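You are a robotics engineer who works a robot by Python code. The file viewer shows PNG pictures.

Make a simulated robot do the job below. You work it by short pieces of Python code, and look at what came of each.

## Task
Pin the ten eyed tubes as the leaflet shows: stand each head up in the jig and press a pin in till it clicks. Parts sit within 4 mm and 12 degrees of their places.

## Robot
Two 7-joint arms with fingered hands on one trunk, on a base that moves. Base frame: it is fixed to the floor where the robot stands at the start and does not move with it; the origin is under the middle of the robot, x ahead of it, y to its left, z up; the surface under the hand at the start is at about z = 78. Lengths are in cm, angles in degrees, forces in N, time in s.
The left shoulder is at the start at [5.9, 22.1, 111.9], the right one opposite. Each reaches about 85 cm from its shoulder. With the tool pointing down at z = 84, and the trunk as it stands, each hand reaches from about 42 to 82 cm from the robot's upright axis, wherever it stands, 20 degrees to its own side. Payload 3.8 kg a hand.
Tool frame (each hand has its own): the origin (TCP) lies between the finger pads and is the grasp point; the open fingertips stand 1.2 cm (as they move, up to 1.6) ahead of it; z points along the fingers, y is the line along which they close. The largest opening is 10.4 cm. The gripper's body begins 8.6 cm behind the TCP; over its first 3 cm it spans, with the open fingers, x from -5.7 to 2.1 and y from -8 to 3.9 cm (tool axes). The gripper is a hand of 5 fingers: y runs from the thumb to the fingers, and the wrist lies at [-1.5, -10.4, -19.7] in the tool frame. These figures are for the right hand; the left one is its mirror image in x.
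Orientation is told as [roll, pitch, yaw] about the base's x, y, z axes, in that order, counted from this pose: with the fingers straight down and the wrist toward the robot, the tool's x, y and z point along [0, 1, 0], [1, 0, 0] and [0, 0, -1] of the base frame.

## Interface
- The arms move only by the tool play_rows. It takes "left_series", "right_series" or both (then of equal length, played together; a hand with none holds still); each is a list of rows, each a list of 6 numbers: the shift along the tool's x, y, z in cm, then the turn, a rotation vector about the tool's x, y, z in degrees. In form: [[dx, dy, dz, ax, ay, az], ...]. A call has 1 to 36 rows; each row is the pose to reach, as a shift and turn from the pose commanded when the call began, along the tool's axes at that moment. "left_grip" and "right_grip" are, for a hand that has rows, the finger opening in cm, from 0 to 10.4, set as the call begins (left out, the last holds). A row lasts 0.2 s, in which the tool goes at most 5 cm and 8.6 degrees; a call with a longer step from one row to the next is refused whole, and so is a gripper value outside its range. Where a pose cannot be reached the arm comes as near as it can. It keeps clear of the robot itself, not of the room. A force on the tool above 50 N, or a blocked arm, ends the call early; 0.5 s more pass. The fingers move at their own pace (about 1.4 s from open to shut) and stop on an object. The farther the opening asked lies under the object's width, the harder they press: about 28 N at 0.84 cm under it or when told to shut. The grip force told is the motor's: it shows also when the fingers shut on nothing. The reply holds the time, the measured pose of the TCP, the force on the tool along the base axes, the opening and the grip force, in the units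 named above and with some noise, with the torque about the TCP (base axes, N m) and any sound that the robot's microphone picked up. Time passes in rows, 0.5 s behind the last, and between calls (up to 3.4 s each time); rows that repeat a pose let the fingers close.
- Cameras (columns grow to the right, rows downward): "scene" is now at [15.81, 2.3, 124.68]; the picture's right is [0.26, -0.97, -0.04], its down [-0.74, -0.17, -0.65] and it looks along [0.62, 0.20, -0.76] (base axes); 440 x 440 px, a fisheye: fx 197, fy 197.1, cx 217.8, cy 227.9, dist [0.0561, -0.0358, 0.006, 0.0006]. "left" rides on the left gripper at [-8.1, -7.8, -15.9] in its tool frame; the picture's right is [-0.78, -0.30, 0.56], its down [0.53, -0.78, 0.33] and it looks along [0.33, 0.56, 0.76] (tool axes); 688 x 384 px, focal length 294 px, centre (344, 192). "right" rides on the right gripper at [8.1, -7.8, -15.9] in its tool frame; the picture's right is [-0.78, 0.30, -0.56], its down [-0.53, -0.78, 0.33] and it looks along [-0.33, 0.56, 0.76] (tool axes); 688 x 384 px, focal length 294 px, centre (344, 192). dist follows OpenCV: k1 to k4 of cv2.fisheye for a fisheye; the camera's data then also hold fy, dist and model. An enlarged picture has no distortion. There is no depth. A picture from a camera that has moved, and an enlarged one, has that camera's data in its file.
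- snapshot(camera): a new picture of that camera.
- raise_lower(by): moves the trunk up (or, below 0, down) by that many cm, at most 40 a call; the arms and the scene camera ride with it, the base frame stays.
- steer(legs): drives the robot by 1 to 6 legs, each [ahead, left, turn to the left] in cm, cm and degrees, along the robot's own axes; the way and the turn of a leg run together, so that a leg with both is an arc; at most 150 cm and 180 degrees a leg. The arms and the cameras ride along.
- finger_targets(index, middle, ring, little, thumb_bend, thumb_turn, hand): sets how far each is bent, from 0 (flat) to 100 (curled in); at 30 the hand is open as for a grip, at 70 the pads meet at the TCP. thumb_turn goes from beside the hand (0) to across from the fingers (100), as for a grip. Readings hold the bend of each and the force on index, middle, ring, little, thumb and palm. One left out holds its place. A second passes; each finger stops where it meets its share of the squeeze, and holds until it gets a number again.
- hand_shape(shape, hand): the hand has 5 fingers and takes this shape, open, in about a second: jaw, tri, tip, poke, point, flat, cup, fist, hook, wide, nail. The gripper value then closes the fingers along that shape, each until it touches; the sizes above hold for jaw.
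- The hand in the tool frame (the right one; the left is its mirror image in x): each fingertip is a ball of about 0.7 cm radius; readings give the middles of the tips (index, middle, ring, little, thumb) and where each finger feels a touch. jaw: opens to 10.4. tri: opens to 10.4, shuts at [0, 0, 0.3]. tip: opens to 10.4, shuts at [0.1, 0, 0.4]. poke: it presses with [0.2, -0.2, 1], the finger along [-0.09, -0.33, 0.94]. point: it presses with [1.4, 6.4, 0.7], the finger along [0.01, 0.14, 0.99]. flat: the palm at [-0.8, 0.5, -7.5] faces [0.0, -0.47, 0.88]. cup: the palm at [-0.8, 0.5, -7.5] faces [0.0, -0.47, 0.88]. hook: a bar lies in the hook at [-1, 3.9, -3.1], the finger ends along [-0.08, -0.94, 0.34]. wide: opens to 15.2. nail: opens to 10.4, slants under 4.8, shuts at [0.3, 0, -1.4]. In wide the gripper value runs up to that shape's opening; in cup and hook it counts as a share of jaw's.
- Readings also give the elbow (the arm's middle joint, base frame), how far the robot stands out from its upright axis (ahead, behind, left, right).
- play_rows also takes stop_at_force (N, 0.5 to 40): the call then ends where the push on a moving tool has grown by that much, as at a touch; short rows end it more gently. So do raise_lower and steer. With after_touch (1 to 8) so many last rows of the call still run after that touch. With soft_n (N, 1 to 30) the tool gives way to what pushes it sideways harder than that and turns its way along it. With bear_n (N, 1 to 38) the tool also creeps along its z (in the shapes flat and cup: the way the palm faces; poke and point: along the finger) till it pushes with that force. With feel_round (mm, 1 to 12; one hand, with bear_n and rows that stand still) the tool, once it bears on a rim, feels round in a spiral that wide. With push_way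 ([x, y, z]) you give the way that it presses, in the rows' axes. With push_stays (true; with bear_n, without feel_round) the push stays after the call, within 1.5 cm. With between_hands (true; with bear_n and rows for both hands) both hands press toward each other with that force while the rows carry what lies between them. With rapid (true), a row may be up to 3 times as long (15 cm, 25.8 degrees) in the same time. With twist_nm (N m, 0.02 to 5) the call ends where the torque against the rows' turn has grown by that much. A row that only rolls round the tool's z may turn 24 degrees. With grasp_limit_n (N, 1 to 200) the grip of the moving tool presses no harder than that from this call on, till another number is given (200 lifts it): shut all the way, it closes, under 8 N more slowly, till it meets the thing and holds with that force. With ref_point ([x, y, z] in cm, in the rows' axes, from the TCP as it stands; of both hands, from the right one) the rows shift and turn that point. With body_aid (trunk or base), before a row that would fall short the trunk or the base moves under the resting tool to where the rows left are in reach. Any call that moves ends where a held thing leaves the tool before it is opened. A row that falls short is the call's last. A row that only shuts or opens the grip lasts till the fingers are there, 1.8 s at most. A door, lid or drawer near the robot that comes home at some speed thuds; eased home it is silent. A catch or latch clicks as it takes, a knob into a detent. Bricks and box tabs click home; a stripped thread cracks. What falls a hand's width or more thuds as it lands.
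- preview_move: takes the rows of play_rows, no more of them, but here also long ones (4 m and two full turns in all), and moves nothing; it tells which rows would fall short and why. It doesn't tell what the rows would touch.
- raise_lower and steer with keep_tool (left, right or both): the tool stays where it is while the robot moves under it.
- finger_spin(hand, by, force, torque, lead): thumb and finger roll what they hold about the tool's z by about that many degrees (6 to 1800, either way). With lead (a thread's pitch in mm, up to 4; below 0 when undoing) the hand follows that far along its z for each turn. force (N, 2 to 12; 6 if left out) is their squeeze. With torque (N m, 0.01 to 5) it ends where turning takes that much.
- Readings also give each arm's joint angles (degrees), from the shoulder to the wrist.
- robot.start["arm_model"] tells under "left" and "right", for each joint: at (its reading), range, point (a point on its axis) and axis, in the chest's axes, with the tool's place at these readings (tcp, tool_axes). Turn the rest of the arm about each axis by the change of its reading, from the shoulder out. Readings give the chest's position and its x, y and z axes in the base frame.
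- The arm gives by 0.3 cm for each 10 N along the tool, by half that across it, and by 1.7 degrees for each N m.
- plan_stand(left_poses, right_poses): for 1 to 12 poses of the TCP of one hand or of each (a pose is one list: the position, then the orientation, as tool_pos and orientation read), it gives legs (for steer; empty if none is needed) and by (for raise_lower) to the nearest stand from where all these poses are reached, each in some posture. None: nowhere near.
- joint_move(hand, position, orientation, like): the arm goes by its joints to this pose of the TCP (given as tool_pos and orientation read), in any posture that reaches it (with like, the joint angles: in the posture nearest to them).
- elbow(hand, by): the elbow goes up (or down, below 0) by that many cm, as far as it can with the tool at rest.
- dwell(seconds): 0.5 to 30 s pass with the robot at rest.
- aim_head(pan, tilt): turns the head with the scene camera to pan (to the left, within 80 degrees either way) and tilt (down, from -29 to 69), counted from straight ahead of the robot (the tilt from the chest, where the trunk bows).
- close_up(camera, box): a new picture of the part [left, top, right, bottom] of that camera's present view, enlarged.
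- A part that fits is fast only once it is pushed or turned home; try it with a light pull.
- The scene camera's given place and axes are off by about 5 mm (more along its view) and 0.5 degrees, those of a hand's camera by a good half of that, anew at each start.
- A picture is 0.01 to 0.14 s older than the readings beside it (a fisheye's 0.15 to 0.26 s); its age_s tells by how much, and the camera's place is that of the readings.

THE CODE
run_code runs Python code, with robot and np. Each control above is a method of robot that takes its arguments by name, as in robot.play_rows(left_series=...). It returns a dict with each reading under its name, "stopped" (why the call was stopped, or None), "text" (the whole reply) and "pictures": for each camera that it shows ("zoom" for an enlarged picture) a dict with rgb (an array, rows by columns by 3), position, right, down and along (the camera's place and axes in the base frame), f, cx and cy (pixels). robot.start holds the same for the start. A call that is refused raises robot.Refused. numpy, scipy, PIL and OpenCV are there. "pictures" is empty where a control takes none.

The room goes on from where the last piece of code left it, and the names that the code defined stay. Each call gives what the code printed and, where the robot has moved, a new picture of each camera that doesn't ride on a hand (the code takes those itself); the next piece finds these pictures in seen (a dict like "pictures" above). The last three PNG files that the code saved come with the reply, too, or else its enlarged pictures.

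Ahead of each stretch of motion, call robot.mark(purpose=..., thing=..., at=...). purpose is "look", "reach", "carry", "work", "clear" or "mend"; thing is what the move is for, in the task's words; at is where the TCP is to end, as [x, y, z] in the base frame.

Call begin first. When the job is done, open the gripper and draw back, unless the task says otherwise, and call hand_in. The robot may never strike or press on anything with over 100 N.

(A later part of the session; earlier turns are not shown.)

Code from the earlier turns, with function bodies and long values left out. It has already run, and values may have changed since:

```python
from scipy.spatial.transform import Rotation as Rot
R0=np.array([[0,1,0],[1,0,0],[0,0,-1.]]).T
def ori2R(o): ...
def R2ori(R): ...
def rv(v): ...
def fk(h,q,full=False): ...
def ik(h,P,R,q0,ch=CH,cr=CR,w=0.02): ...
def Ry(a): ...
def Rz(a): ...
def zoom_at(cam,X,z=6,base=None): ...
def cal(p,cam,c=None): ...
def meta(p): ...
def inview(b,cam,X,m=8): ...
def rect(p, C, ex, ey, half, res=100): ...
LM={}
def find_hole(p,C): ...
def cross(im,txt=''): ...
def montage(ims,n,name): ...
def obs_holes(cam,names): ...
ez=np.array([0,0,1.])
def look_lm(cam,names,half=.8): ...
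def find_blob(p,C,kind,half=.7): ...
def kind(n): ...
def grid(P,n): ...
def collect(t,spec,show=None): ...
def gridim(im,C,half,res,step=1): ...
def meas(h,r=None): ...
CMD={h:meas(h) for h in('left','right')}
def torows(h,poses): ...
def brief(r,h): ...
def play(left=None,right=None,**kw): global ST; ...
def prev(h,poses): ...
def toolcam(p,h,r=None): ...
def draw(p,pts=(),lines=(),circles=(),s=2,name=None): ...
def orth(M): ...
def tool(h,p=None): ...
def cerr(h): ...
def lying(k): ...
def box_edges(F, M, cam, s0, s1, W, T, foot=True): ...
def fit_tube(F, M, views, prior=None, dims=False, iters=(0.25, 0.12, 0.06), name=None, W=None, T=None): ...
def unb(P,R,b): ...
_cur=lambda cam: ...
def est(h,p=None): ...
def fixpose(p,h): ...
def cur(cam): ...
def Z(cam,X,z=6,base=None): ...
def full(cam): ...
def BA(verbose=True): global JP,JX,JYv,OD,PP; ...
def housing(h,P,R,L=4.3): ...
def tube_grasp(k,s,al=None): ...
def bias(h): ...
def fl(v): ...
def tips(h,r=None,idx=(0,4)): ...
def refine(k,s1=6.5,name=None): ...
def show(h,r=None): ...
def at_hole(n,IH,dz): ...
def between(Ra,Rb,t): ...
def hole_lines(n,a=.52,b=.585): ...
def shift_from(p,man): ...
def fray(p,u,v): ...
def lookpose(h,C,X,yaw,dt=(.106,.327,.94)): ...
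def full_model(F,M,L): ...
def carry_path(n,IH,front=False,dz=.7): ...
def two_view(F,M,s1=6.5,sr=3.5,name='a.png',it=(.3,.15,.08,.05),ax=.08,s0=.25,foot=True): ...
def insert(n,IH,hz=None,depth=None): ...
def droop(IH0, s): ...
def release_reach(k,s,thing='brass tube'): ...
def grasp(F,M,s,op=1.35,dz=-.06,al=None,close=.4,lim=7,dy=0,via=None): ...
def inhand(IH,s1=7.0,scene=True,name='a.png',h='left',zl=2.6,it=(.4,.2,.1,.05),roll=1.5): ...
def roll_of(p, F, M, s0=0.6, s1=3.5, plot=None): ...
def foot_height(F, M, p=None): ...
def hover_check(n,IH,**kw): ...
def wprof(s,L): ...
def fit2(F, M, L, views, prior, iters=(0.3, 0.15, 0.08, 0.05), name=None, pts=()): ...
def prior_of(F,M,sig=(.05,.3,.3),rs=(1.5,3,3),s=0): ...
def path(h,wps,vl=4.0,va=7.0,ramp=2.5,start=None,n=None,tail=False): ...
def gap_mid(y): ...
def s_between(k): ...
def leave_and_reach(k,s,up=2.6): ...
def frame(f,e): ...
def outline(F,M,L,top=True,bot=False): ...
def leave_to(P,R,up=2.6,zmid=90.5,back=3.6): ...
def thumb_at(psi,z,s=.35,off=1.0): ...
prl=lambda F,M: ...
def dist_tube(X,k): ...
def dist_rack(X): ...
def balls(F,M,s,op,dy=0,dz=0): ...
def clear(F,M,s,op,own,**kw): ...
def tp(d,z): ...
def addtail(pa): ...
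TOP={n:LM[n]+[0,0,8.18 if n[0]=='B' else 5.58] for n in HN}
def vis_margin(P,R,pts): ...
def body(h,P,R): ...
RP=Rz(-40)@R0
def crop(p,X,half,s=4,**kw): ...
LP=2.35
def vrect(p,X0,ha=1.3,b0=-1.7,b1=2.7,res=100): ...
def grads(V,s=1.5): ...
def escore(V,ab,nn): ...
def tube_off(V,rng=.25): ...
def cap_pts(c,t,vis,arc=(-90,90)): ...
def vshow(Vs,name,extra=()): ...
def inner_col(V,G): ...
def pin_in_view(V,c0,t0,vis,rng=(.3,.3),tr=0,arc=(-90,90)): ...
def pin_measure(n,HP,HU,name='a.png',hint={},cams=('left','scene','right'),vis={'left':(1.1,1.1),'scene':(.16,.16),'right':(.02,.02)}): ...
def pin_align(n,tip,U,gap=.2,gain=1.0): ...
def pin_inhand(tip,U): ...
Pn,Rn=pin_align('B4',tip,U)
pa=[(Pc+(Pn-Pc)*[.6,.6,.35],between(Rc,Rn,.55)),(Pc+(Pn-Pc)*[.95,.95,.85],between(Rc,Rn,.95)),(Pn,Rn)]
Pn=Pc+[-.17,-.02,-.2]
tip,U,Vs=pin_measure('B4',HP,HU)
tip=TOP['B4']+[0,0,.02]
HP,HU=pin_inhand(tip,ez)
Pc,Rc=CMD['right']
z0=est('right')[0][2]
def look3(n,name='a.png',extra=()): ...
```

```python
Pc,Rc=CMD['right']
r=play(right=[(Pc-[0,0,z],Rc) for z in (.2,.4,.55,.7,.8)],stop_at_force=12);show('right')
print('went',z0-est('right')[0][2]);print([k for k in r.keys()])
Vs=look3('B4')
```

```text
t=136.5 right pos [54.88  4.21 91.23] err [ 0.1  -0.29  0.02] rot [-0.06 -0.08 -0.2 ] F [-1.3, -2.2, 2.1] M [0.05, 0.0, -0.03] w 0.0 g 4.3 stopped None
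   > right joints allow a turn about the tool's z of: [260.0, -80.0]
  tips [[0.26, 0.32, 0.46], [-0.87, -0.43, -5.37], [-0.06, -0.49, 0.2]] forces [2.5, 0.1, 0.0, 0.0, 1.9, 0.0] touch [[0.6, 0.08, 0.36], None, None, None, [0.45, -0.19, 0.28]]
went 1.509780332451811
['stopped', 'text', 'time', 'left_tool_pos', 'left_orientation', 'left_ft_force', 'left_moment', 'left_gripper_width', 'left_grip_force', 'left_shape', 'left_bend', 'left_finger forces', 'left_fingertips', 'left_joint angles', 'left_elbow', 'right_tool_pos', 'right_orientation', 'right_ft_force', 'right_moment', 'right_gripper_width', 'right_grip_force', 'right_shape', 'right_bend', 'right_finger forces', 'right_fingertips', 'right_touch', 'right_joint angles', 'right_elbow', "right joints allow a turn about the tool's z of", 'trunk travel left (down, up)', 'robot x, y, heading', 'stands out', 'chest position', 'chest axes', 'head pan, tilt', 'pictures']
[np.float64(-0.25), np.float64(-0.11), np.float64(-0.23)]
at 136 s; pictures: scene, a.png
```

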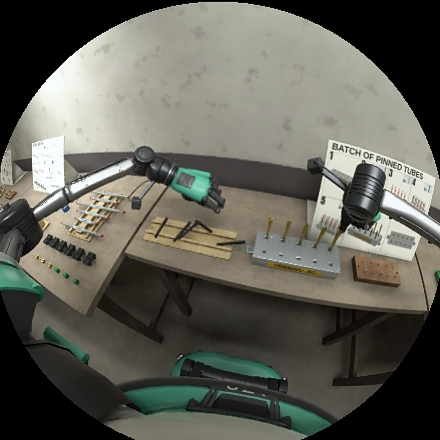

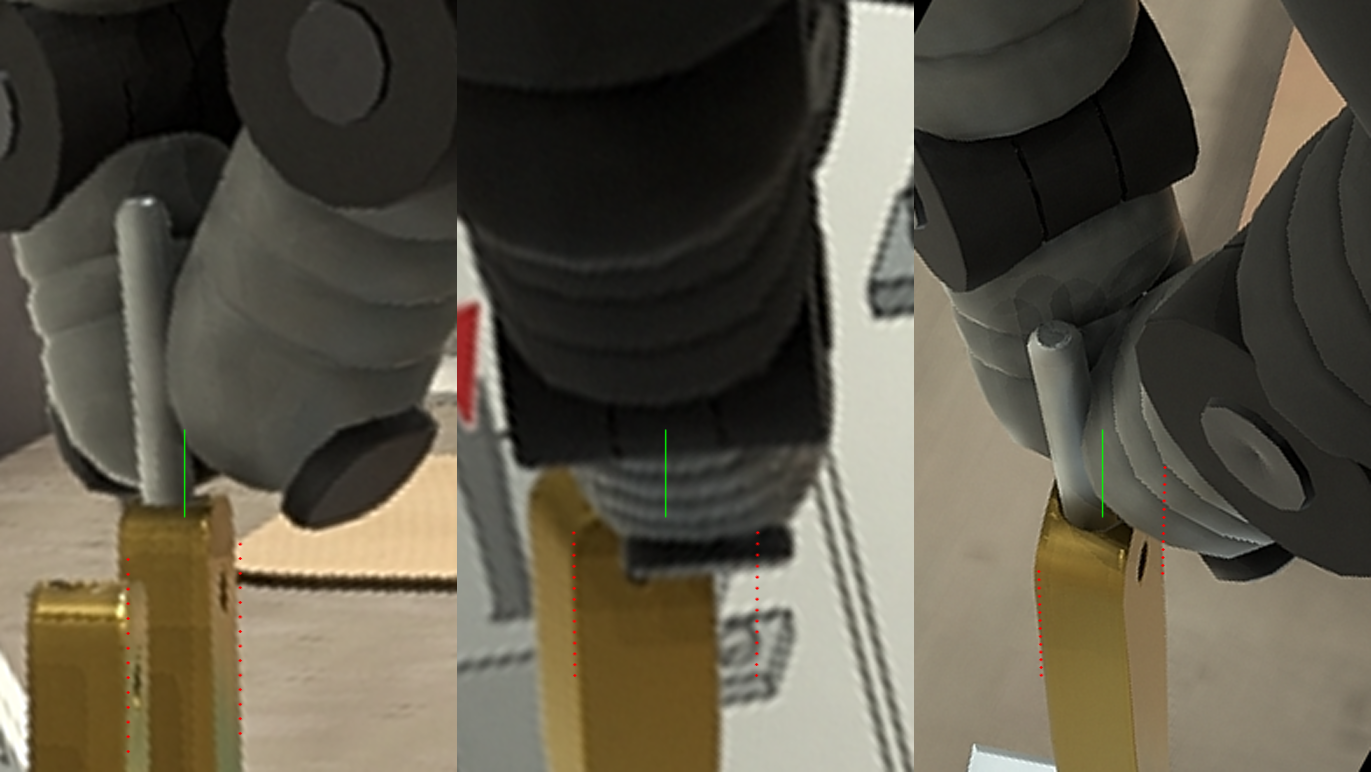

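```python
PIN=np.array([.07,.0,.35])
def to_pin(k,n,up=1.5):
    Pc,Rc=CMD['right'];Pg=LM[k]-[0,0,.33]-RP@PIN;zt_=max(Pc[2]+2.6,94.2 if n[0]=='B' else 91.2)
    w=[(np.array([Pc[0],Pc[1],zt_-.8]),Rc)]
    xm=Pc[0] if n[0]=='B' else min(Pc[0],50.3)
    w+=[(np.array([xm,Pc[1]-2.2,zt_+.3]),RP)]
    if Pc[1]>7: w+=[(np.array([xm,3.0,zt_+.2]),RP)]
    w+=[(np.array([(xm+Pg[0])/2,-2.5,zt_-2.2]),RP),(Pg+[0,.8,up+2.8],RP),(Pg+[0,0,up],RP)]
    return path('right',w,vl=4.2,tail=True),Pg
robot.mark(purpose='clear',thing='pin',at=fl(CMD['right'][0]+[0,0,3]))
r=play(right=[CMD['right']],right_grip=1.1);show('right')
pa,Pg=to_pin('pb1','B4');print(len(pa),[p.round(1).tolist() for p,_ in pa])
Vs=look3('B4')
```

```text
t=137.6 right pos [54.98  4.37 91.05] err [ 0.2  -0.13 -0.16] rot [ 0.08 -0.06  0.01] F [-0.2, -0.3, -0.1] M [0.01, 0.03, 0.0] w 1.15 g 0.0 stopped None
   > left_mean force: [0.18, 0.09, 0.06]
   > right_mean force: [-0.29, -0.61, 0.91]
   > right joints allow a turn about the tool's z of: [260.0, -80.0]
  tips [[0.11, 1.14, 0.44], [-0.92, -0.44, -4.79], [-0.01, -1.37, 0.31]] forces [0.0, 0.1, 0.1, 0.0, 0.0, 0.1] touch None
10 [[54.8, 4.5, 91.8], [54.8, 4.4, 93.7], [54.8, 2.6, 94.5], [54.5, -1.1, 92.9], [54.2, -4.6, 90.6], [54.0, -7.9, 88.2], [54.0, -9.8, 85.7], [54.0, -10.3, 83.9], [54.0, -10.4, 83.4], [54.0, -10.4, 83.3]]
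[np.float64(0.07), np.float64(0.17), np.float64(0.04)]
at 138 s; pictures: scene, a.png
```

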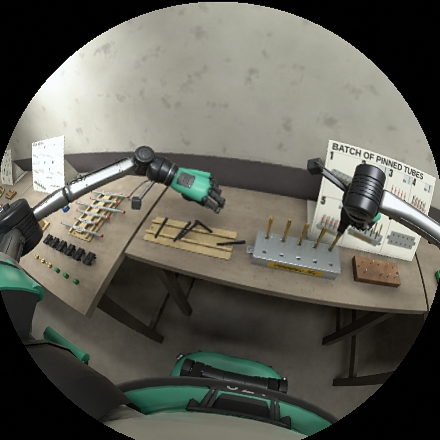

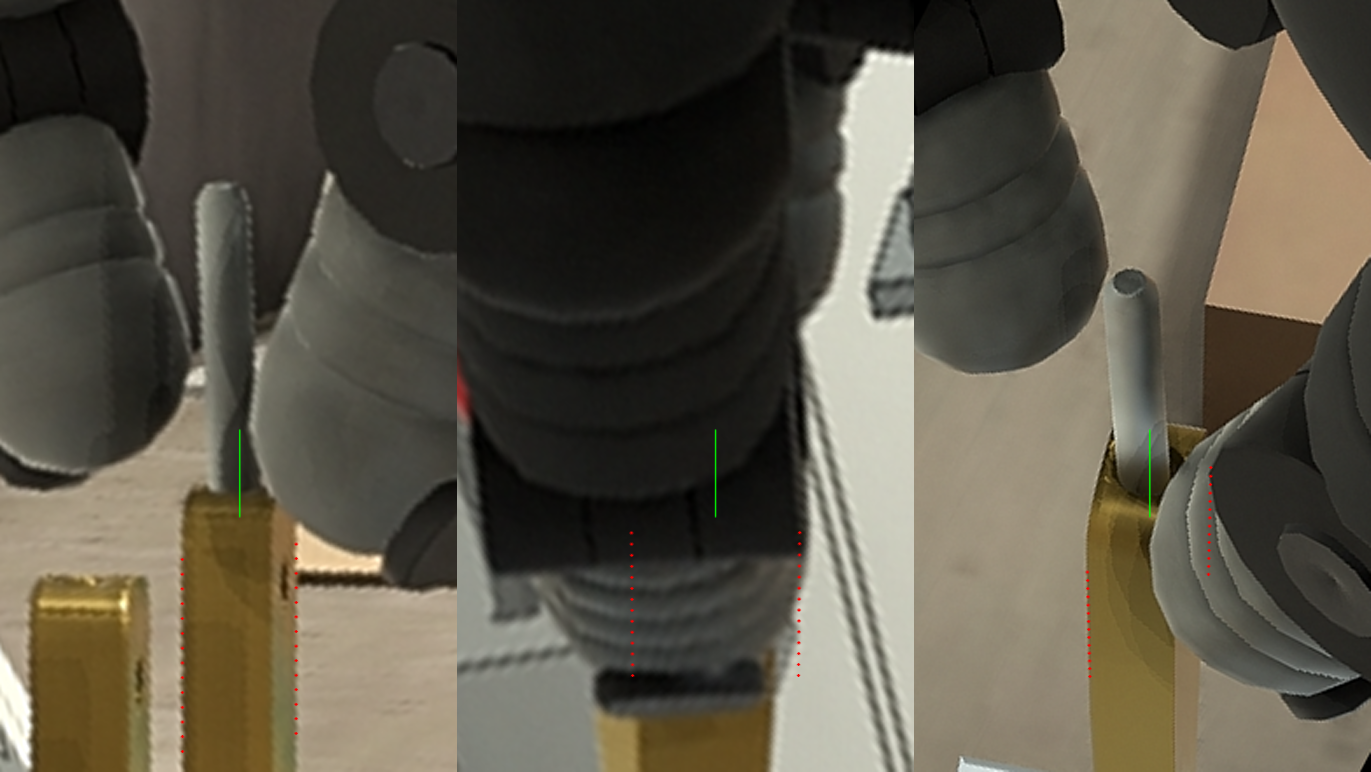

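```python
BR=np.array([-.09,-.04,.10])
def to_pin(k,n):
    Pc,Rc=CMD['right'];Pg=LM[k]-[0,0,.33]-RP@PIN-BR;zt_=94.4 if n[0]=='B' else 91.6
    w=[(np.array([Pc[0],Pc[1],zt_-.7]),Rc)]
    xm=Pc[0] if n[0]=='B' else min(Pc[0],50.3)
    w+=[(np.array([xm,Pc[1]-2.2,zt_+.3]),RP)]
    if Pc[1]>7: w+=[(np.array([xm,3.0,zt_+.2]),RP)]
    w+=[(np.array([(xm+Pg[0])/2,-2.5,zt_-2.2]),RP),(Pg+[0,.8,5],RP),(Pg+[0,0,2.2],RP)]
    pa=path('right',w,vl=4.2)
    pa=pa[:-1]+[(Pg+[0,0,z],RP) for z in (1.9,.9,.3,.06,0)] if np.linalg.norm(pa[-2][0]-Pg-[0,0,1.9])<4.5 else pa+[(Pg+[0,0,z],RP) for z in (.9,.3,.06,0)]
    return pa,Pg
def pin_check(k,name='a.png'):
    T=tips('right')+RP[:,1]*.09;X=LM[k];d=RP.T@(T.mean(0)-X);print('  pinch middle - pin top in tool axes',d)
    pts=[LM[j] for j in LM if j[0]=='p']
    montage([crop(Z(c,X,z),X,2.0,circles=[(t,.7) for t in T],pts=pts) for c,z in(('left',6),('right',5))],2,name);return d
pa,Pg=to_pin('pb1','B4');print(len(pa),[p.round(1).tolist() for p,_ in pa])
robot.mark(purpose='reach',thing='pin',at=fl(Pg))
r=play(right=pa);show('right');d=pin_check('pb1')
Vs=look3('B4','b.png')
```

```text
13 [[54.8, 4.5, 91.8], [54.8, 4.5, 93.7], [54.8, 2.9, 94.6], [54.6, -0.9, 93.3], [54.3, -4.4, 91.0], [54.1, -7.8, 88.7], [54.1, -9.7, 86.3], [54.1, -10.3, 84.5], [54.1, -10.3, 83.6], [54.1, -10.3, 82.6], [54.1, -10.3, 82.0], [54.1, -10.3, 81.8], [54.1, -10.3, 81.7]]
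t=140.5 right pos [ 54.11 -10.34  81.7 ] err [0.05 0.01 0.  ] rot [-0.29  0.12  0.1 ] F [0.4, 0.2, 0.2] M [-0.02, 0.05, 0.02] w 1.19 g 0.0 stopped None
   > right joints allow a turn about the tool's z of: [290.0, -60.0]
  tips [[0.11, 1.14, 0.44], [-0.92, -0.44, -4.79], [-0.01, -1.37, 0.31]] forces [0.1, 0.0, 0.1, 0.1, 0.0, 0.0] touch None
  pinch middle - pin top in tool axes [0.05 0.05 0.45]
[np.float64(0.06), np.float64(0.05), np.float64(-0.25)]
at 141 s; pictures: scene, a.png, b.png
```

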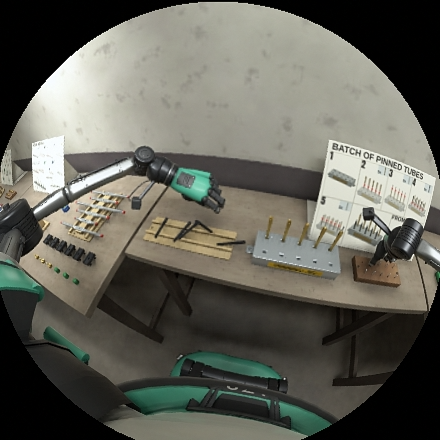

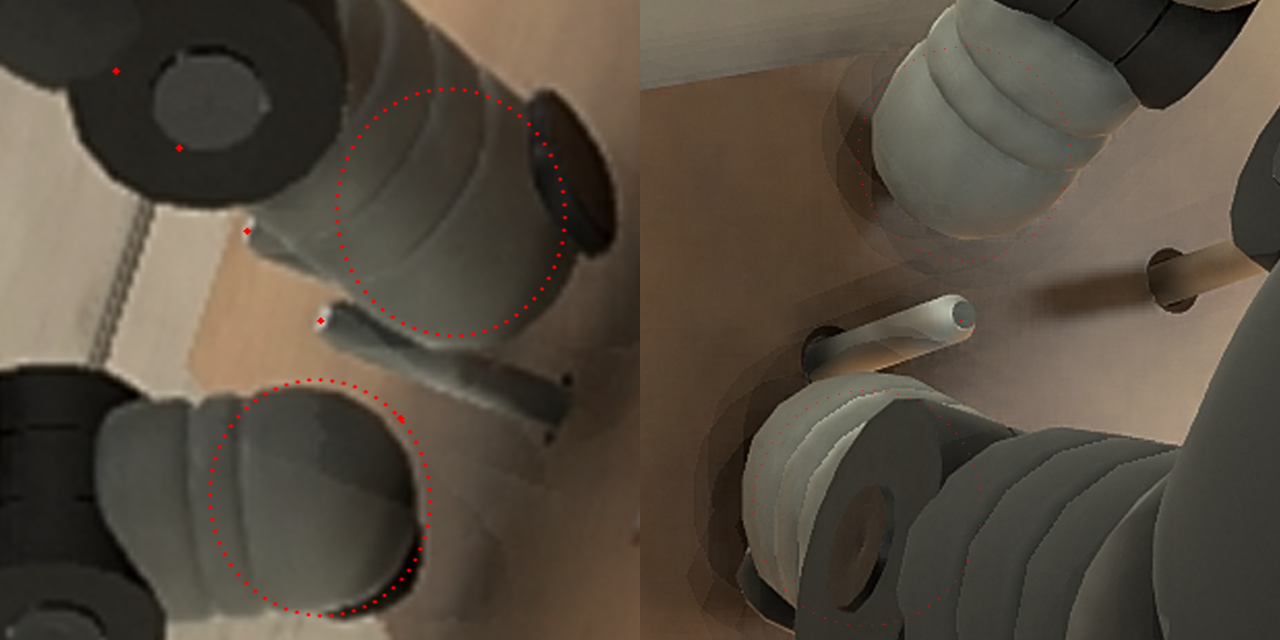

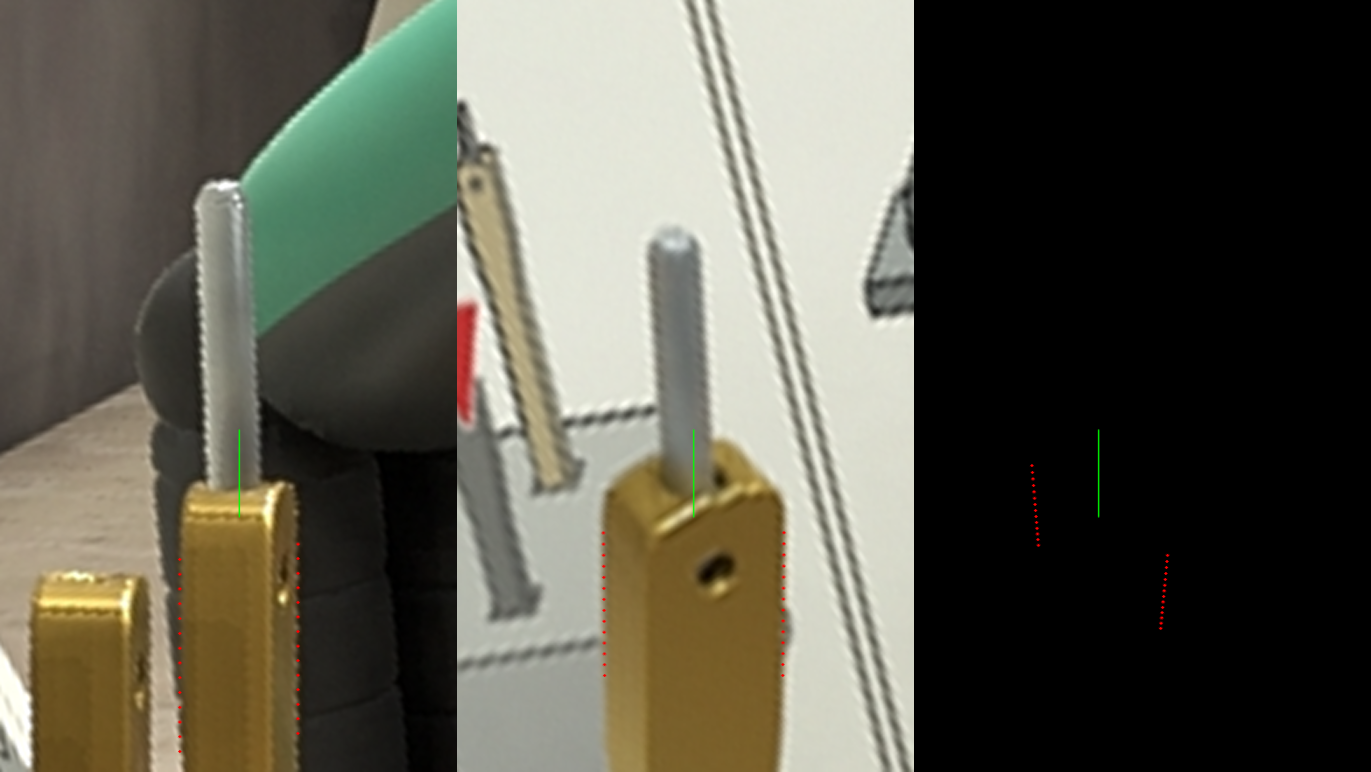

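```python
def pin_carry(k,n,gap=.9):
    global HP,HU
    r=play(right=[CMD['right']],right_grip=.05,grasp_limit_n=4);show('right')
    if min(r['right_finger forces'][0],r['right_finger forces'][4])<1.5: print('weak pinch');return False
    P,R=est('right');HP=R.T@(LM[k]-P);HU=R.T@ez;print('  pin top in tool',HP)
    Pc,Rc=CMD['right'];Ph=TOP[n]+[0,0,LP+gap]-RP@HP
    pa=[(Pc+[0,0,.4],Rc),(Pc+[0,0,1.1],Rc)]
    zt_=95.2 if n[0]=='B' else 92.6;xm=Ph[0] if n[0]=='B' else 50.0
    w=[(Pc+[0,.3,4],Rc),(np.array([(xm+Pc[0])/2,-2.5,zt_-2.5]),RP)]
    if Ph[1]>7: w+=[(np.array([xm,2.5,zt_]),RP)]
    w+=[(np.array([xm,Ph[1]-2,zt_]),RP),(Ph+[0,0,.9],RP),(Ph,RP)]
    pa+=path('right',w,vl=4.2,start=pa[-1],tail=True)
    robot.mark(purpose='carry',thing='pin',at=fl(Ph))
    r=play(right=pa);show('right');return True
if pin_carry('pb1','B3'): tip,U,Vs=pin_measure('B3',HP,HU)
```

```text
t=141.5 right pos [ 54.11 -10.35  81.72] err [ 0.05 -0.    0.02] rot [-0.29  0.12 -0.1 ] F [-0.4, 0.7, -0.4] M [0.01, -0.01, -0.03] w 0.0 g 3.7 stopped None
   > left_mean force: [0.04, -0.01, -0.12]
   > right_mean force: [-0.16, 0.13, -0.07]
   > right joints allow a turn about the tool's z of: [290.0, -60.0]
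  tips [[0.13, 0.59, 0.4], [-0.94, -0.3, -4.97], [0.06, -0.69, 0.32]] forces [3.2, 0.1, 0.0, 0.1, 3.4, 0.0] touch [[-0.19, 0.05, 0.38], None, None, None, [-0.11, -0.17, 0.44]]
  pin top in tool [ 0.   -0.07 -0.06]
t=144.2 right pos [55.22  9.   93.43] err [ 0.1  -0.03 -0.01] rot [-0.29  0.12 -0.1 ] F [0.4, 0.6, 0.4] M [0.0, 0.03, 0.03] w 0.0 g 3.1 stopped None
   > right joints allow a turn about the tool's z of: [270.0, -80.0]
  tips [[0.18, 0.72, 0.49], [-0.92, -0.29, -5.35], [0.06, -0.69, 0.32]] forces [3.2, 0.0, 0.1, 0.0, 3.1, 0.0] touch [[-0.02, 0.24, 0.41], None, None, None, [-0.13, -0.08, 0.4]]
  left: tube off -0.007 dw -0.035 pin lateral -0.011 b 1.07 tilt -5.8 score 0.303
  scene: tube off 0.040 dw 0.030 pin lateral 0.057 b 0.92 tilt -4.1 score 0.262
  right: tube off -0.017 dw -0.045 pin lateral -0.080 b 0.61 tilt -9.4 score 0.194
  res [-1.3, 0.6, 1.2, -0.1, -2.1, 1.6, 1.6, 2.5, 0.4, 0.3, 0.7, 0.3]
  tip-bore [0.04, -0.092, 1.008] axis [0.078, 0.042, 0.996] top-pred [0.17 0.03 0.1 ]
at 144 s; pictures: scene, a.png
```

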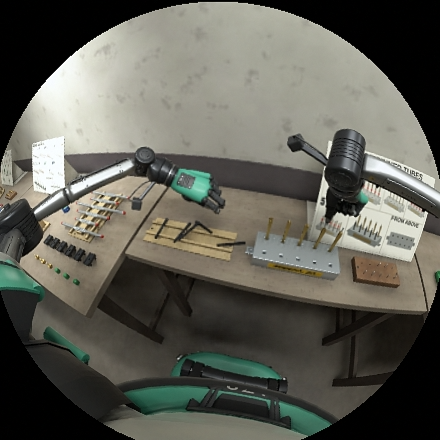

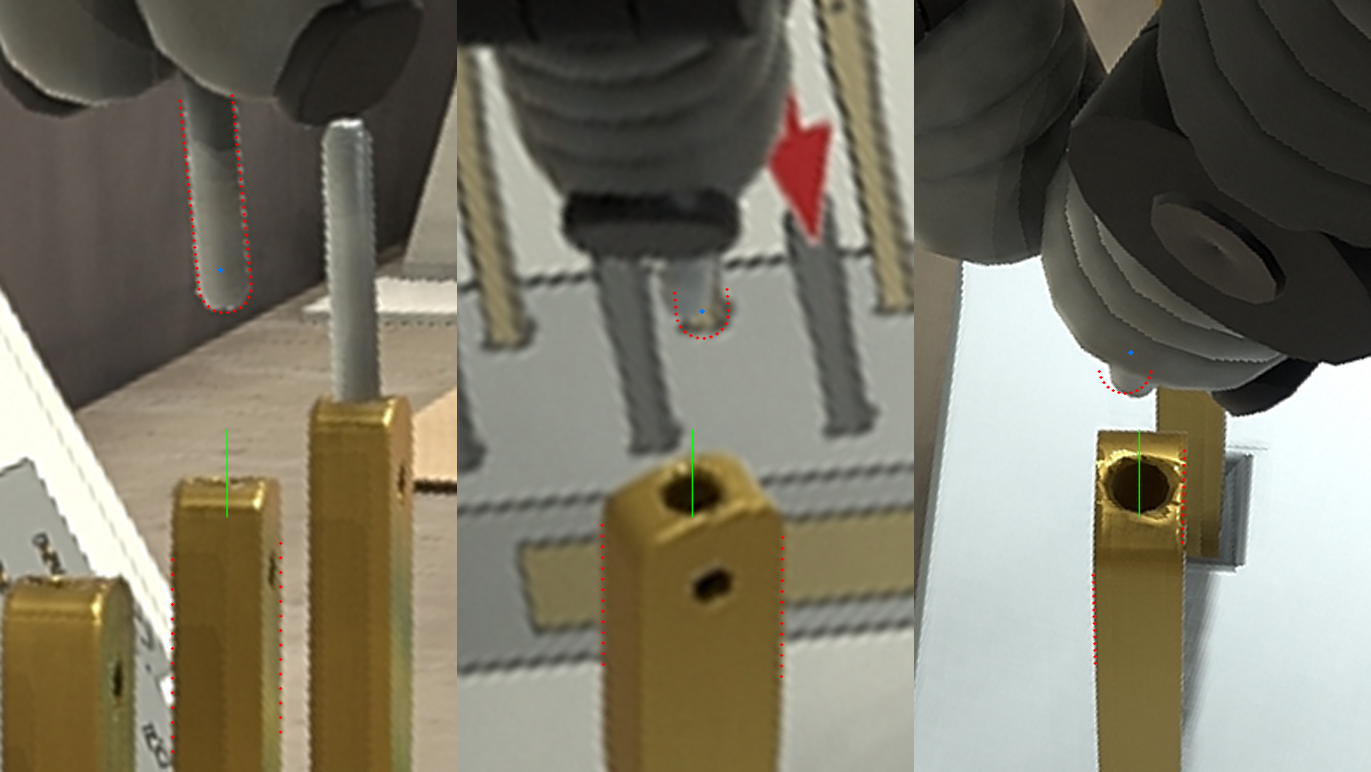

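```python
tip,U,Vs=pin_measure('B3',HP,HU,hint={'scene':(690,294),'right':(1133,370)},name='b.png')
HP,HU=pin_inhand(tip,U);print(HP,HU)
Pn,Rn=pin_align('B3',tip,U,gap=.15);Pc,Rc=CMD['right']
pa=[(Pc+(Pn-Pc)*[.6,.6,.15],between(Rc,Rn,.6)),(Pc+(Pn-Pc)*[1,1,.45],Rn),(Pc+(Pn-Pc)*[1,1,.9],Rn),(Pn,Rn)]
r=play(right=pa);show('right')
tip,U,Vs=pin_measure('B3',HP,HU)
```

```text
left: tube off -0.007 dw -0.035 pin lateral -0.011 b 1.07 tilt -5.8 score 0.303
  scene: tube off 0.040 dw 0.030 pin lateral -0.029 b 1.02 tilt -4.1 score 0.239
  right: tube off -0.017 dw -0.045 pin lateral -0.021 b 0.59 tilt -9.3 score 0.471
  res [-0.3, 1.7, 1.1, 0.1, -3.3, 0.3, 1.2, 2.2, 0.4, 0.6, 0.7, -0.1]
  tip-bore [-0.0, 0.024, 1.093] axis [0.087, -0.006, 0.996] top-pred [0.16 0.03 0.18]
[ 0.12  0.03 -0.24] [ 0.05  0.07 -1.  ]
t=145.2 right pos [55.02  8.87 92.56] err [ 0.09 -0.15  0.07] rot [-0.08  0.3  -0.11] F [-0.4, 0.7, -0.4] M [0.01, 0.01, -0.01] w 0.0 g 3.0 stopped None
   > right joints allow a turn about the tool's z of: [260.0, -80.0]
  tips [[0.27, 0.59, 0.52], [-0.92, -0.29, -5.35], [0.06, -0.69, 0.32]] forces [2.8, 0.1, 0.0, 0.1, 2.9, 0.0] touch [[0.02, 0.04, 0.36], None, None, None, [-0.09, -0.1, 0.4]]
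  left: tube off 0.005 dw -0.040 pin lateral 0.001 b 0.06 tilt 0.9 score 0.330
  scene: tube off 0.025 dw 0.030 pin lateral 0.311 b 0.09 tilt 1.3 score 0.191
  right: tube off 0.008 dw -0.025 pin lateral -0.079 b 0.25 tilt 1.3 score 0.361
  res [-2.1, -0.4, 0.2, -0.7, -0.5, 2.6, 1.9, 0.5, -0.3, -1.0, -0.3, 1.1]
  tip-bore [0.108, -0.398, -0.105] axis [-0.038, 0.131, 0.991] top-pred [ 0.04 -0.02 -0.31]
at 145 s; pictures: scene, b.png, a.png
```

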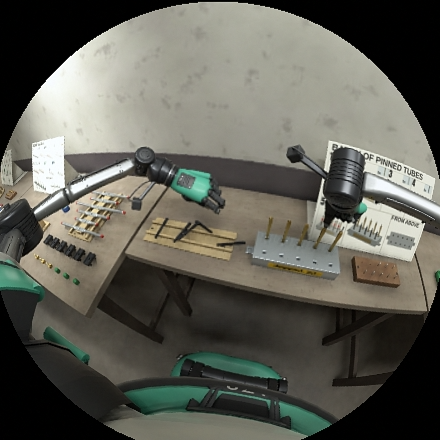

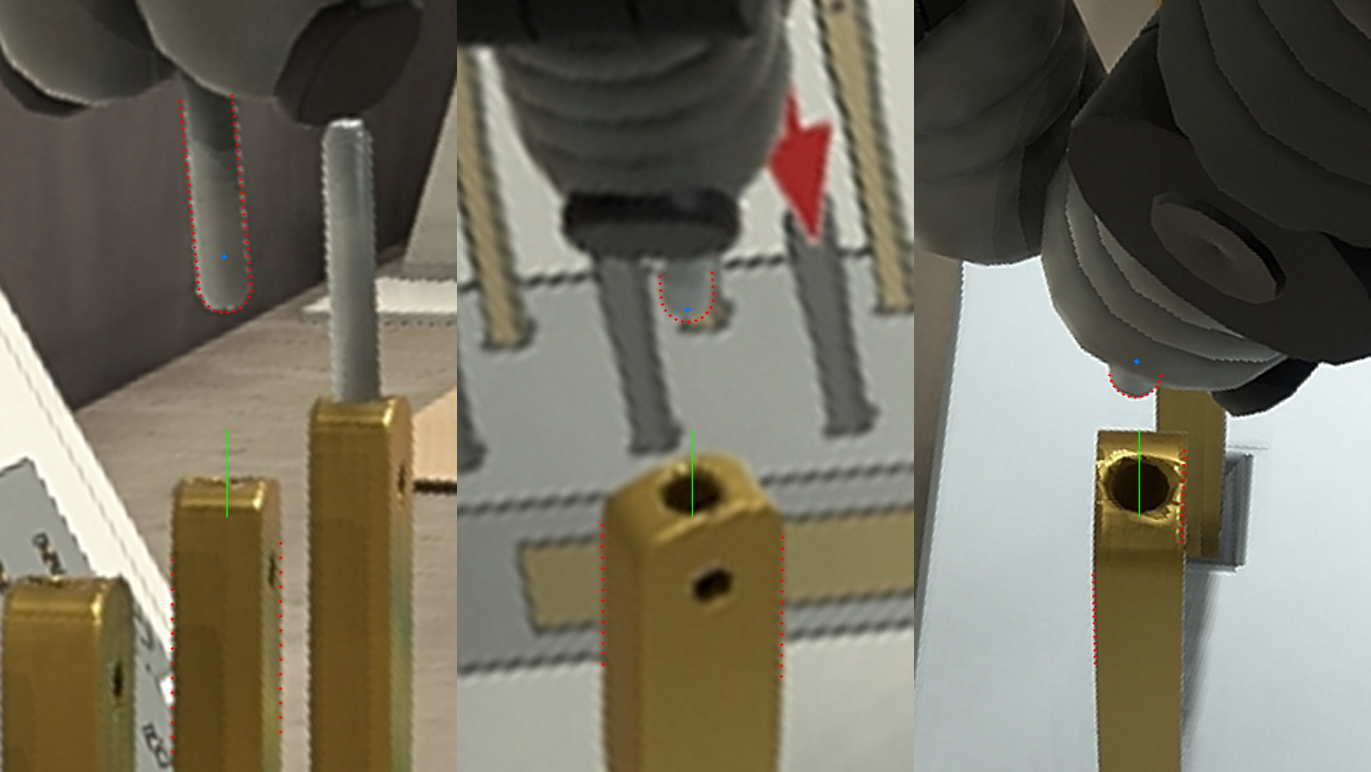

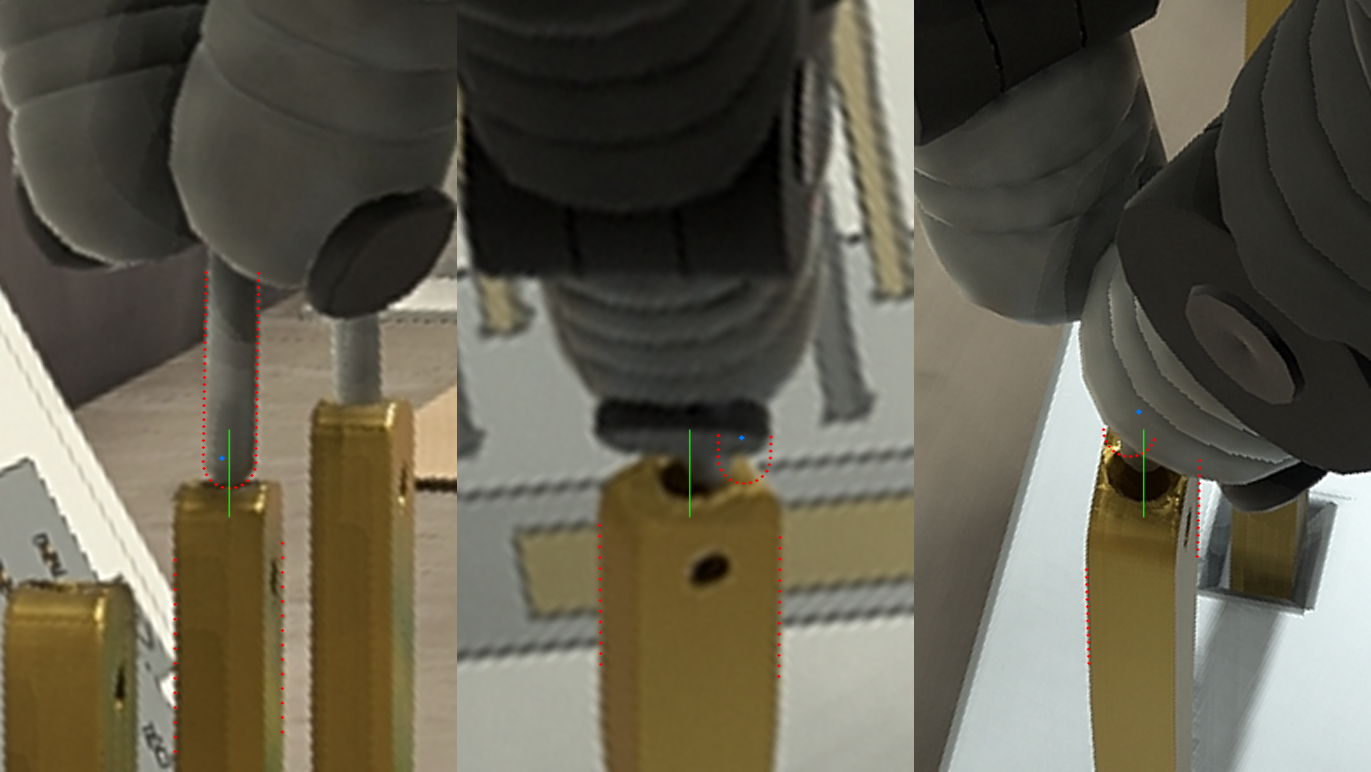

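```python
Pc,Rc=CMD['right'];z0=est('right')[0][2]
robot.mark(purpose='work',thing='pin',at=fl(Pc+[0,.15,-.6]))
r=play(right=[(Pc+[0,.17,0],Rc),(Pc+[0,.17,-.1],Rc),(Pc+[0,.16,-.25],Rc)],stop_at_force=2.5);show('right')
print('went',z0-est('right')[0][2]);Vs=look3('B3')
```

```text
t=146.1 right pos [55.08  9.12 92.27] err [ 0.15 -0.06  0.03] rot [-0.23  0.28 -0.12] F [-1.5, -0.6, 1.0] M [0.01, 0.02, -0.03] w 0.0 g 2.4 stopped None
   > right joints allow a turn about the tool's z of: [260.0, -80.0]
  tips [[0.27, 0.59, 0.52], [-0.92, -0.29, -5.35], [0.06, -0.69, 0.32]] forces [2.9, 0.1, 0.0, 0.0, 2.9, 0.0] touch [[0.03, 0.08, 0.39], None, None, None, [-0.17, -0.04, 0.39]]
went 0.21090364981181153
[np.float64(-0.12), np.float64(0.01), np.float64(-0.09)]
at 146 s; pictures: scene, a.png
```

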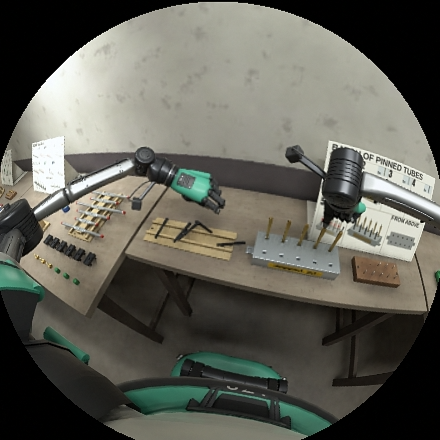

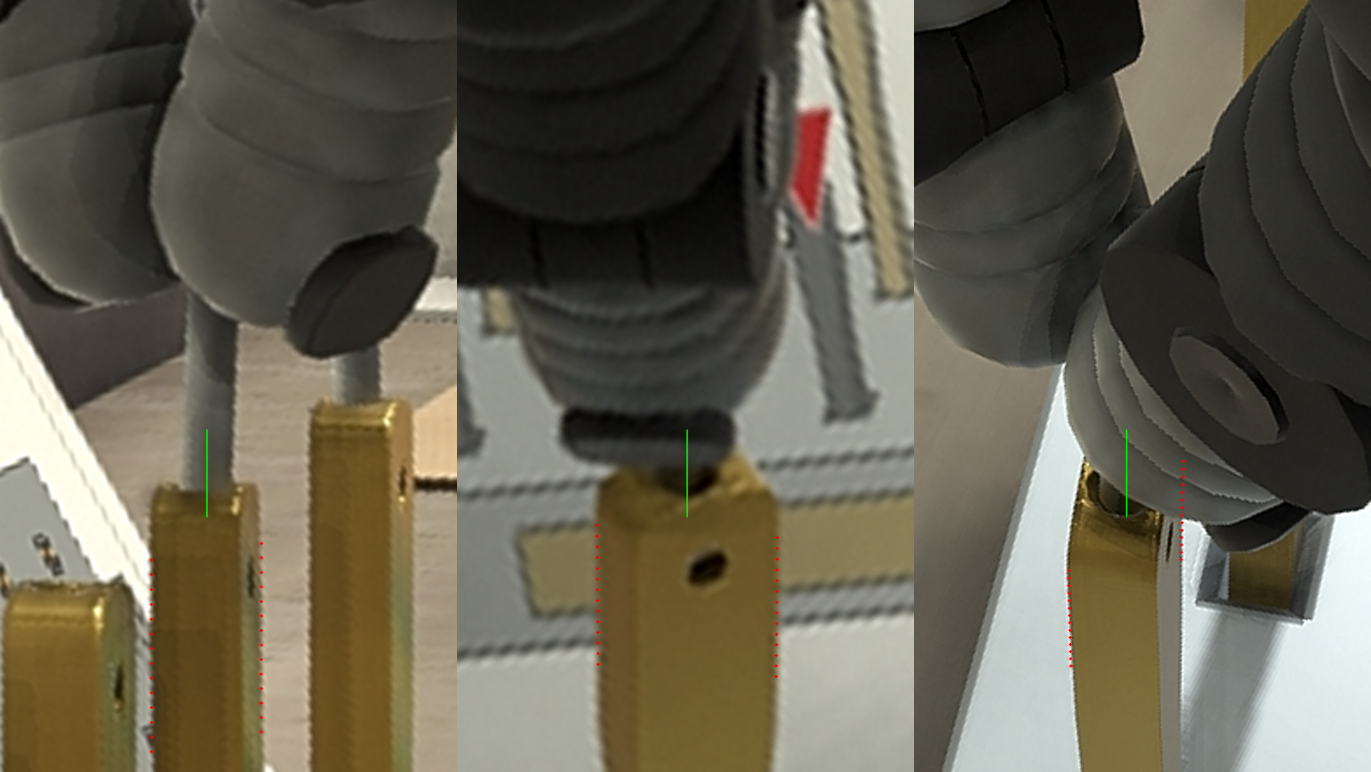

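```python
Pc,Rc=CMD['right']
r=play(right=[(Pc+[-.08,-.02,-.15],Rc),(Pc+[-.1,-.03,-.33],Rc)],stop_at_force=2.5);show('right')
print('went',z0-est('right')[0][2])
robot.mark(purpose='clear',thing='pin',at=fl(CMD['right'][0]+[0,0,2]))
r=play(right=[CMD['right']],right_grip=1.1);show('right')
Vs=look3('B3','b.png')
RP0=Rz(-40)@R0;RP=RP0@rv([-4.5,0,0]);print(RP.T@ez)
BR=np.array([.03,0,.03]);PIN=np.array([.09,.06,.37])
```

```text
t=147.5 right pos [55.03  8.99 92.  ] err [0. 0. 0.] rot [0. 0. 0.] F [-0.3, 1.4, 2.8] M [-0.01, 0.01, -0.01] w 0.0 g 3.3 stopped stopped in row 2 (right hand): the force on the tool changed by as much as was asked; the commanded pose now lies on the row's line, as far along as the tool got
   > right joints allow a turn about the tool's z of: [260.0, -80.0]
   > stopped in row 2 (right hand): the force on the tool changed by as much as was asked; the commanded pose now lies on the row's line, as far along as the tool got
  tips [[0.1, 0.61, 0.51], [-0.92, -0.29, -5.35], [0.06, -0.64, 0.28]] forces [3.7, 0.0, 0.0, 0.0, 3.5, 0.1] touch [[-0.15, 0.26, 0.35], None, None, None, [-0.07, -0.15, 0.36]]
went 0.5338578155232341
t=149.0 right pos [55.03  9.02 91.89] err [ 0.    0.03 -0.11] rot [-0.15  0.13 -0.01] F [0.4, 0.8, 0.5] M [0.02, 0.0, -0.01] w 1.18 g 0.1 stopped None
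   > left_mean force: [0.11, 0.07, -0.07]
   > right_mean force: [-0.16, 0.13, 0.97]
   > right joints allow a turn about the tool's z of: [260.0, -80.0]
  tips [[-0.05, 1.31, 0.41], [-0.89, -0.45, -4.66], [0.02, -1.41, 0.34]] forces [0.0, 0.0, 0.0, 0.0, 0.1, 0.0] touch None
[np.float64(-0.02), np.float64(0.02), np.float64(-0.02)]
[ 0.    0.08 -1.  ]
at 149 s; pictures: scene, b.png
```

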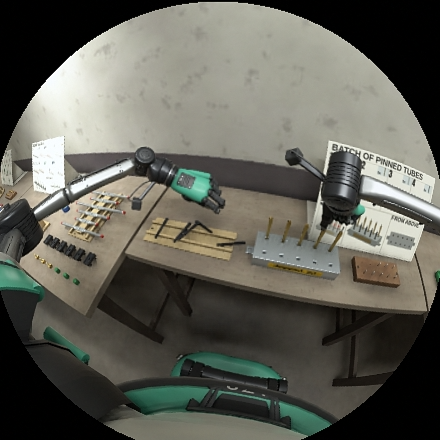

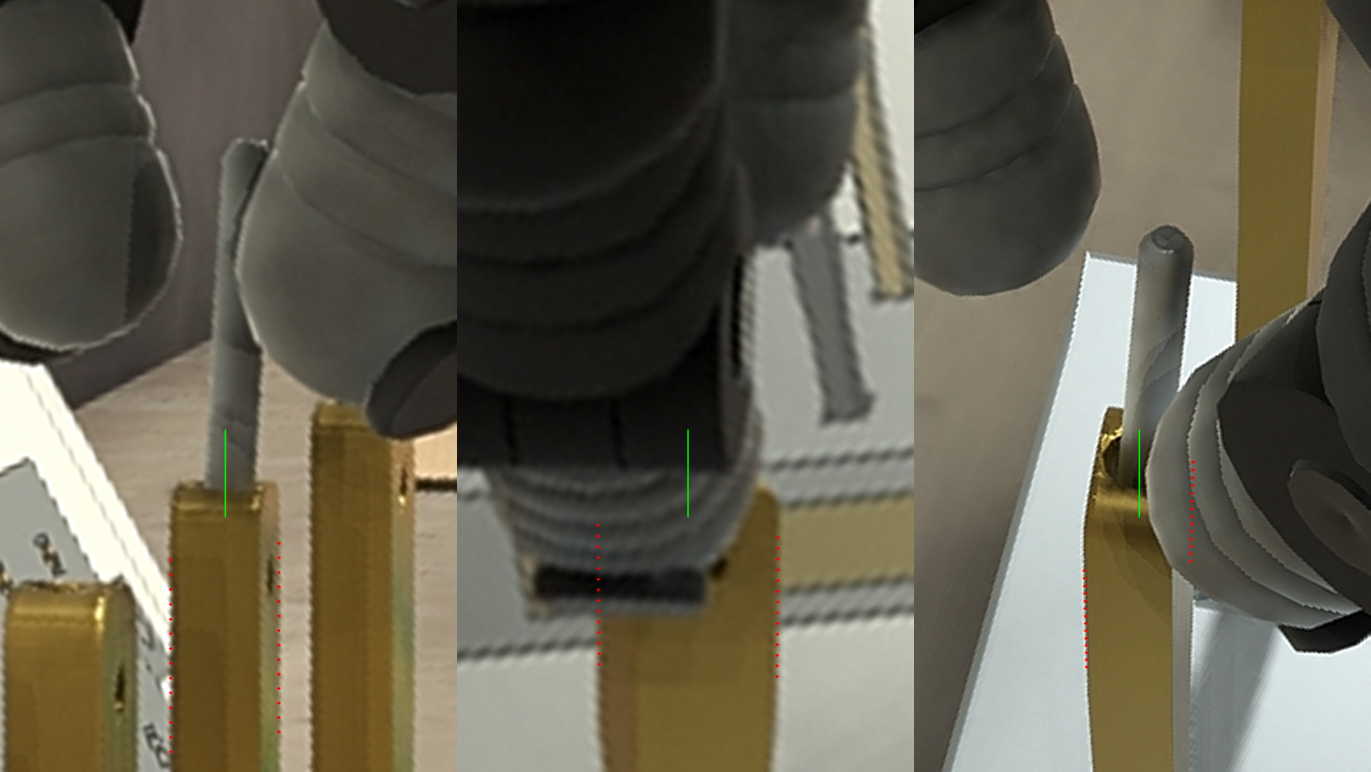

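```python
pa,Pg=to_pin('pb2','B3');print(len(pa),[p.round(1).tolist() for p,_ in pa])
robot.mark(purpose='reach',thing='pin',at=fl(Pg))
r=play(right=pa);show('right');d=pin_check('pb2')
def look2(ns,name='b.png'):
    Vs=[]
    for n in ns:
        for c in ('left','scene'):
            V=vrect(Z(c,TOP[n]+[0,0,.6],12 if c=='scene' else 6),TOP[n],ha=.9,b0=-1.0,b1=2.4);V['cam']=c;Vs.append(V)
    montage([np.clip(V['im'],0,255).astype(np.uint8) for V in Vs],8 if len(ns)<5 else 10,name);return Vs
_=look2(['B4','B3'])
```

```text
14 [[55.0, 9.0, 92.7], [55.0, 8.3, 94.3], [55.0, 5.1, 94.7], [54.9, 1.0, 94.1], [54.4, -2.7, 92.1], [54.1, -6.5, 90.5], [53.9, -10.3, 88.7], [53.8, -12.7, 86.5], [53.8, -13.3, 84.6], [53.8, -13.3, 83.7], [53.8, -13.3, 82.7], [53.8, -13.3, 82.1], [53.8, -13.3, 81.8], [53.8, -13.3, 81.8]]
t=151.9 right pos [ 53.73 -13.38  81.58] err [-0.06 -0.03 -0.2 ] rot [-0.13 -0.15  0.1 ] F [0.4, 0.3, 0.2] M [0.0, 0.0, 0.03] w 1.21 g 0.0 stopped None
   > right joints allow a turn about the tool's z of: [290.0, -60.0]
  tips [[0.11, 1.29, 0.41], [-0.89, -0.45, -4.66], [0.02, -1.41, 0.34]] forces [0.0, 0.1, 0.0, 0.0, 0.0, 0.0] touch None
  pinch middle - pin top in tool axes [-0.13 -0.16  0.47]
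at 152 s; pictures: scene, a.png, b.png
```

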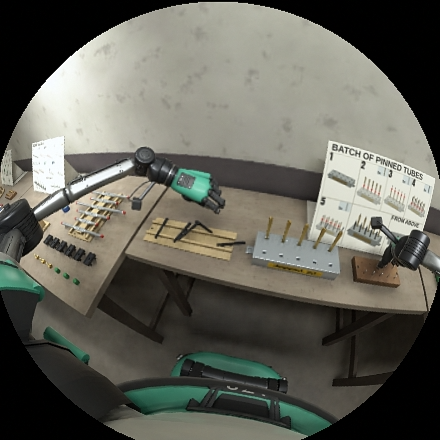

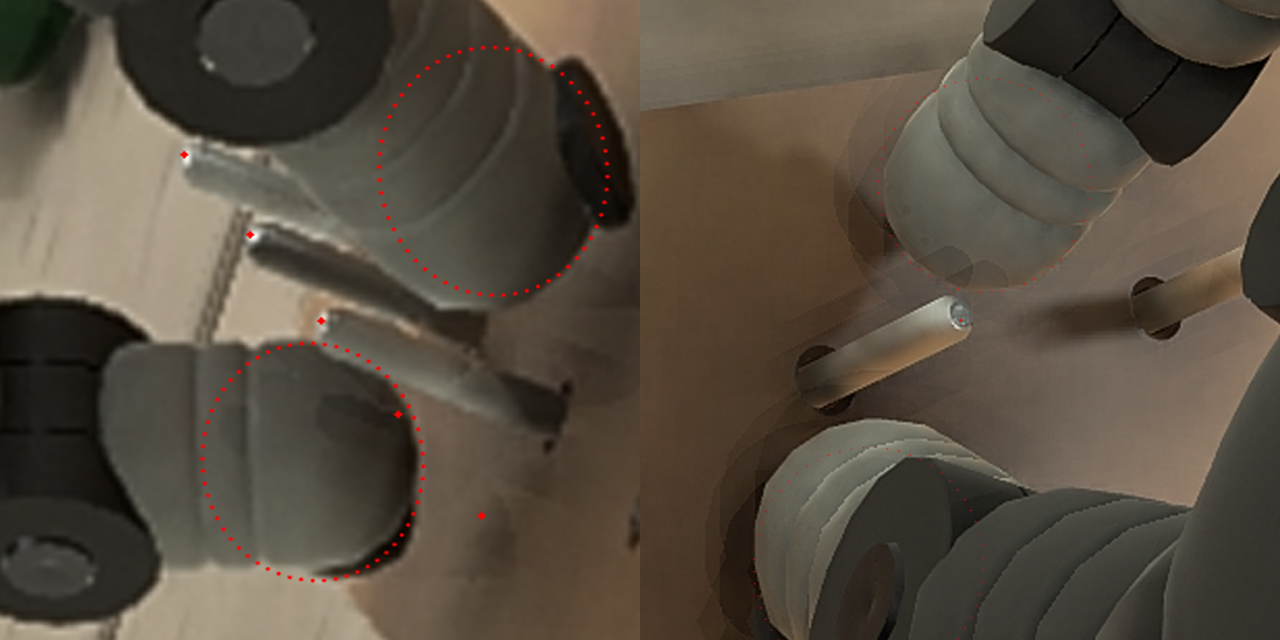

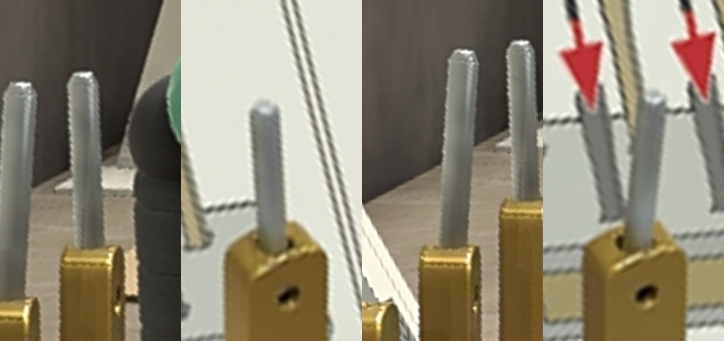

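```python
Pc,Rc=CMD['right'];dl=RP@(np.array([0.0,0.02,.33])-d)
r=play(right=[(Pc+dl,Rc)]);d=pin_check('pb2','b.png')
if abs(d[0])<.1 and abs(d[1])<.16 and .2<d[2]<.5:
    if pin_carry('pb2','B2'): tip,U,Vs=pin_measure('B2',HP,HU)
```

```text
t=152.4 right pos [ 53.97 -13.22  81.91] err [-0.03  0.14 -0.02] rot [-0.13 -0.15  0.1 ] F [0.1, -0.5, -1.0] M [-0.01, 0.0, 0.02] w 1.21 g 0.0 stopped None
   > right joints allow a turn about the tool's z of: [290.0, -60.0]
  pinch middle - pin top in tool axes [0.12 0.06 0.22]
at 152 s; pictures: scene, b.png
```

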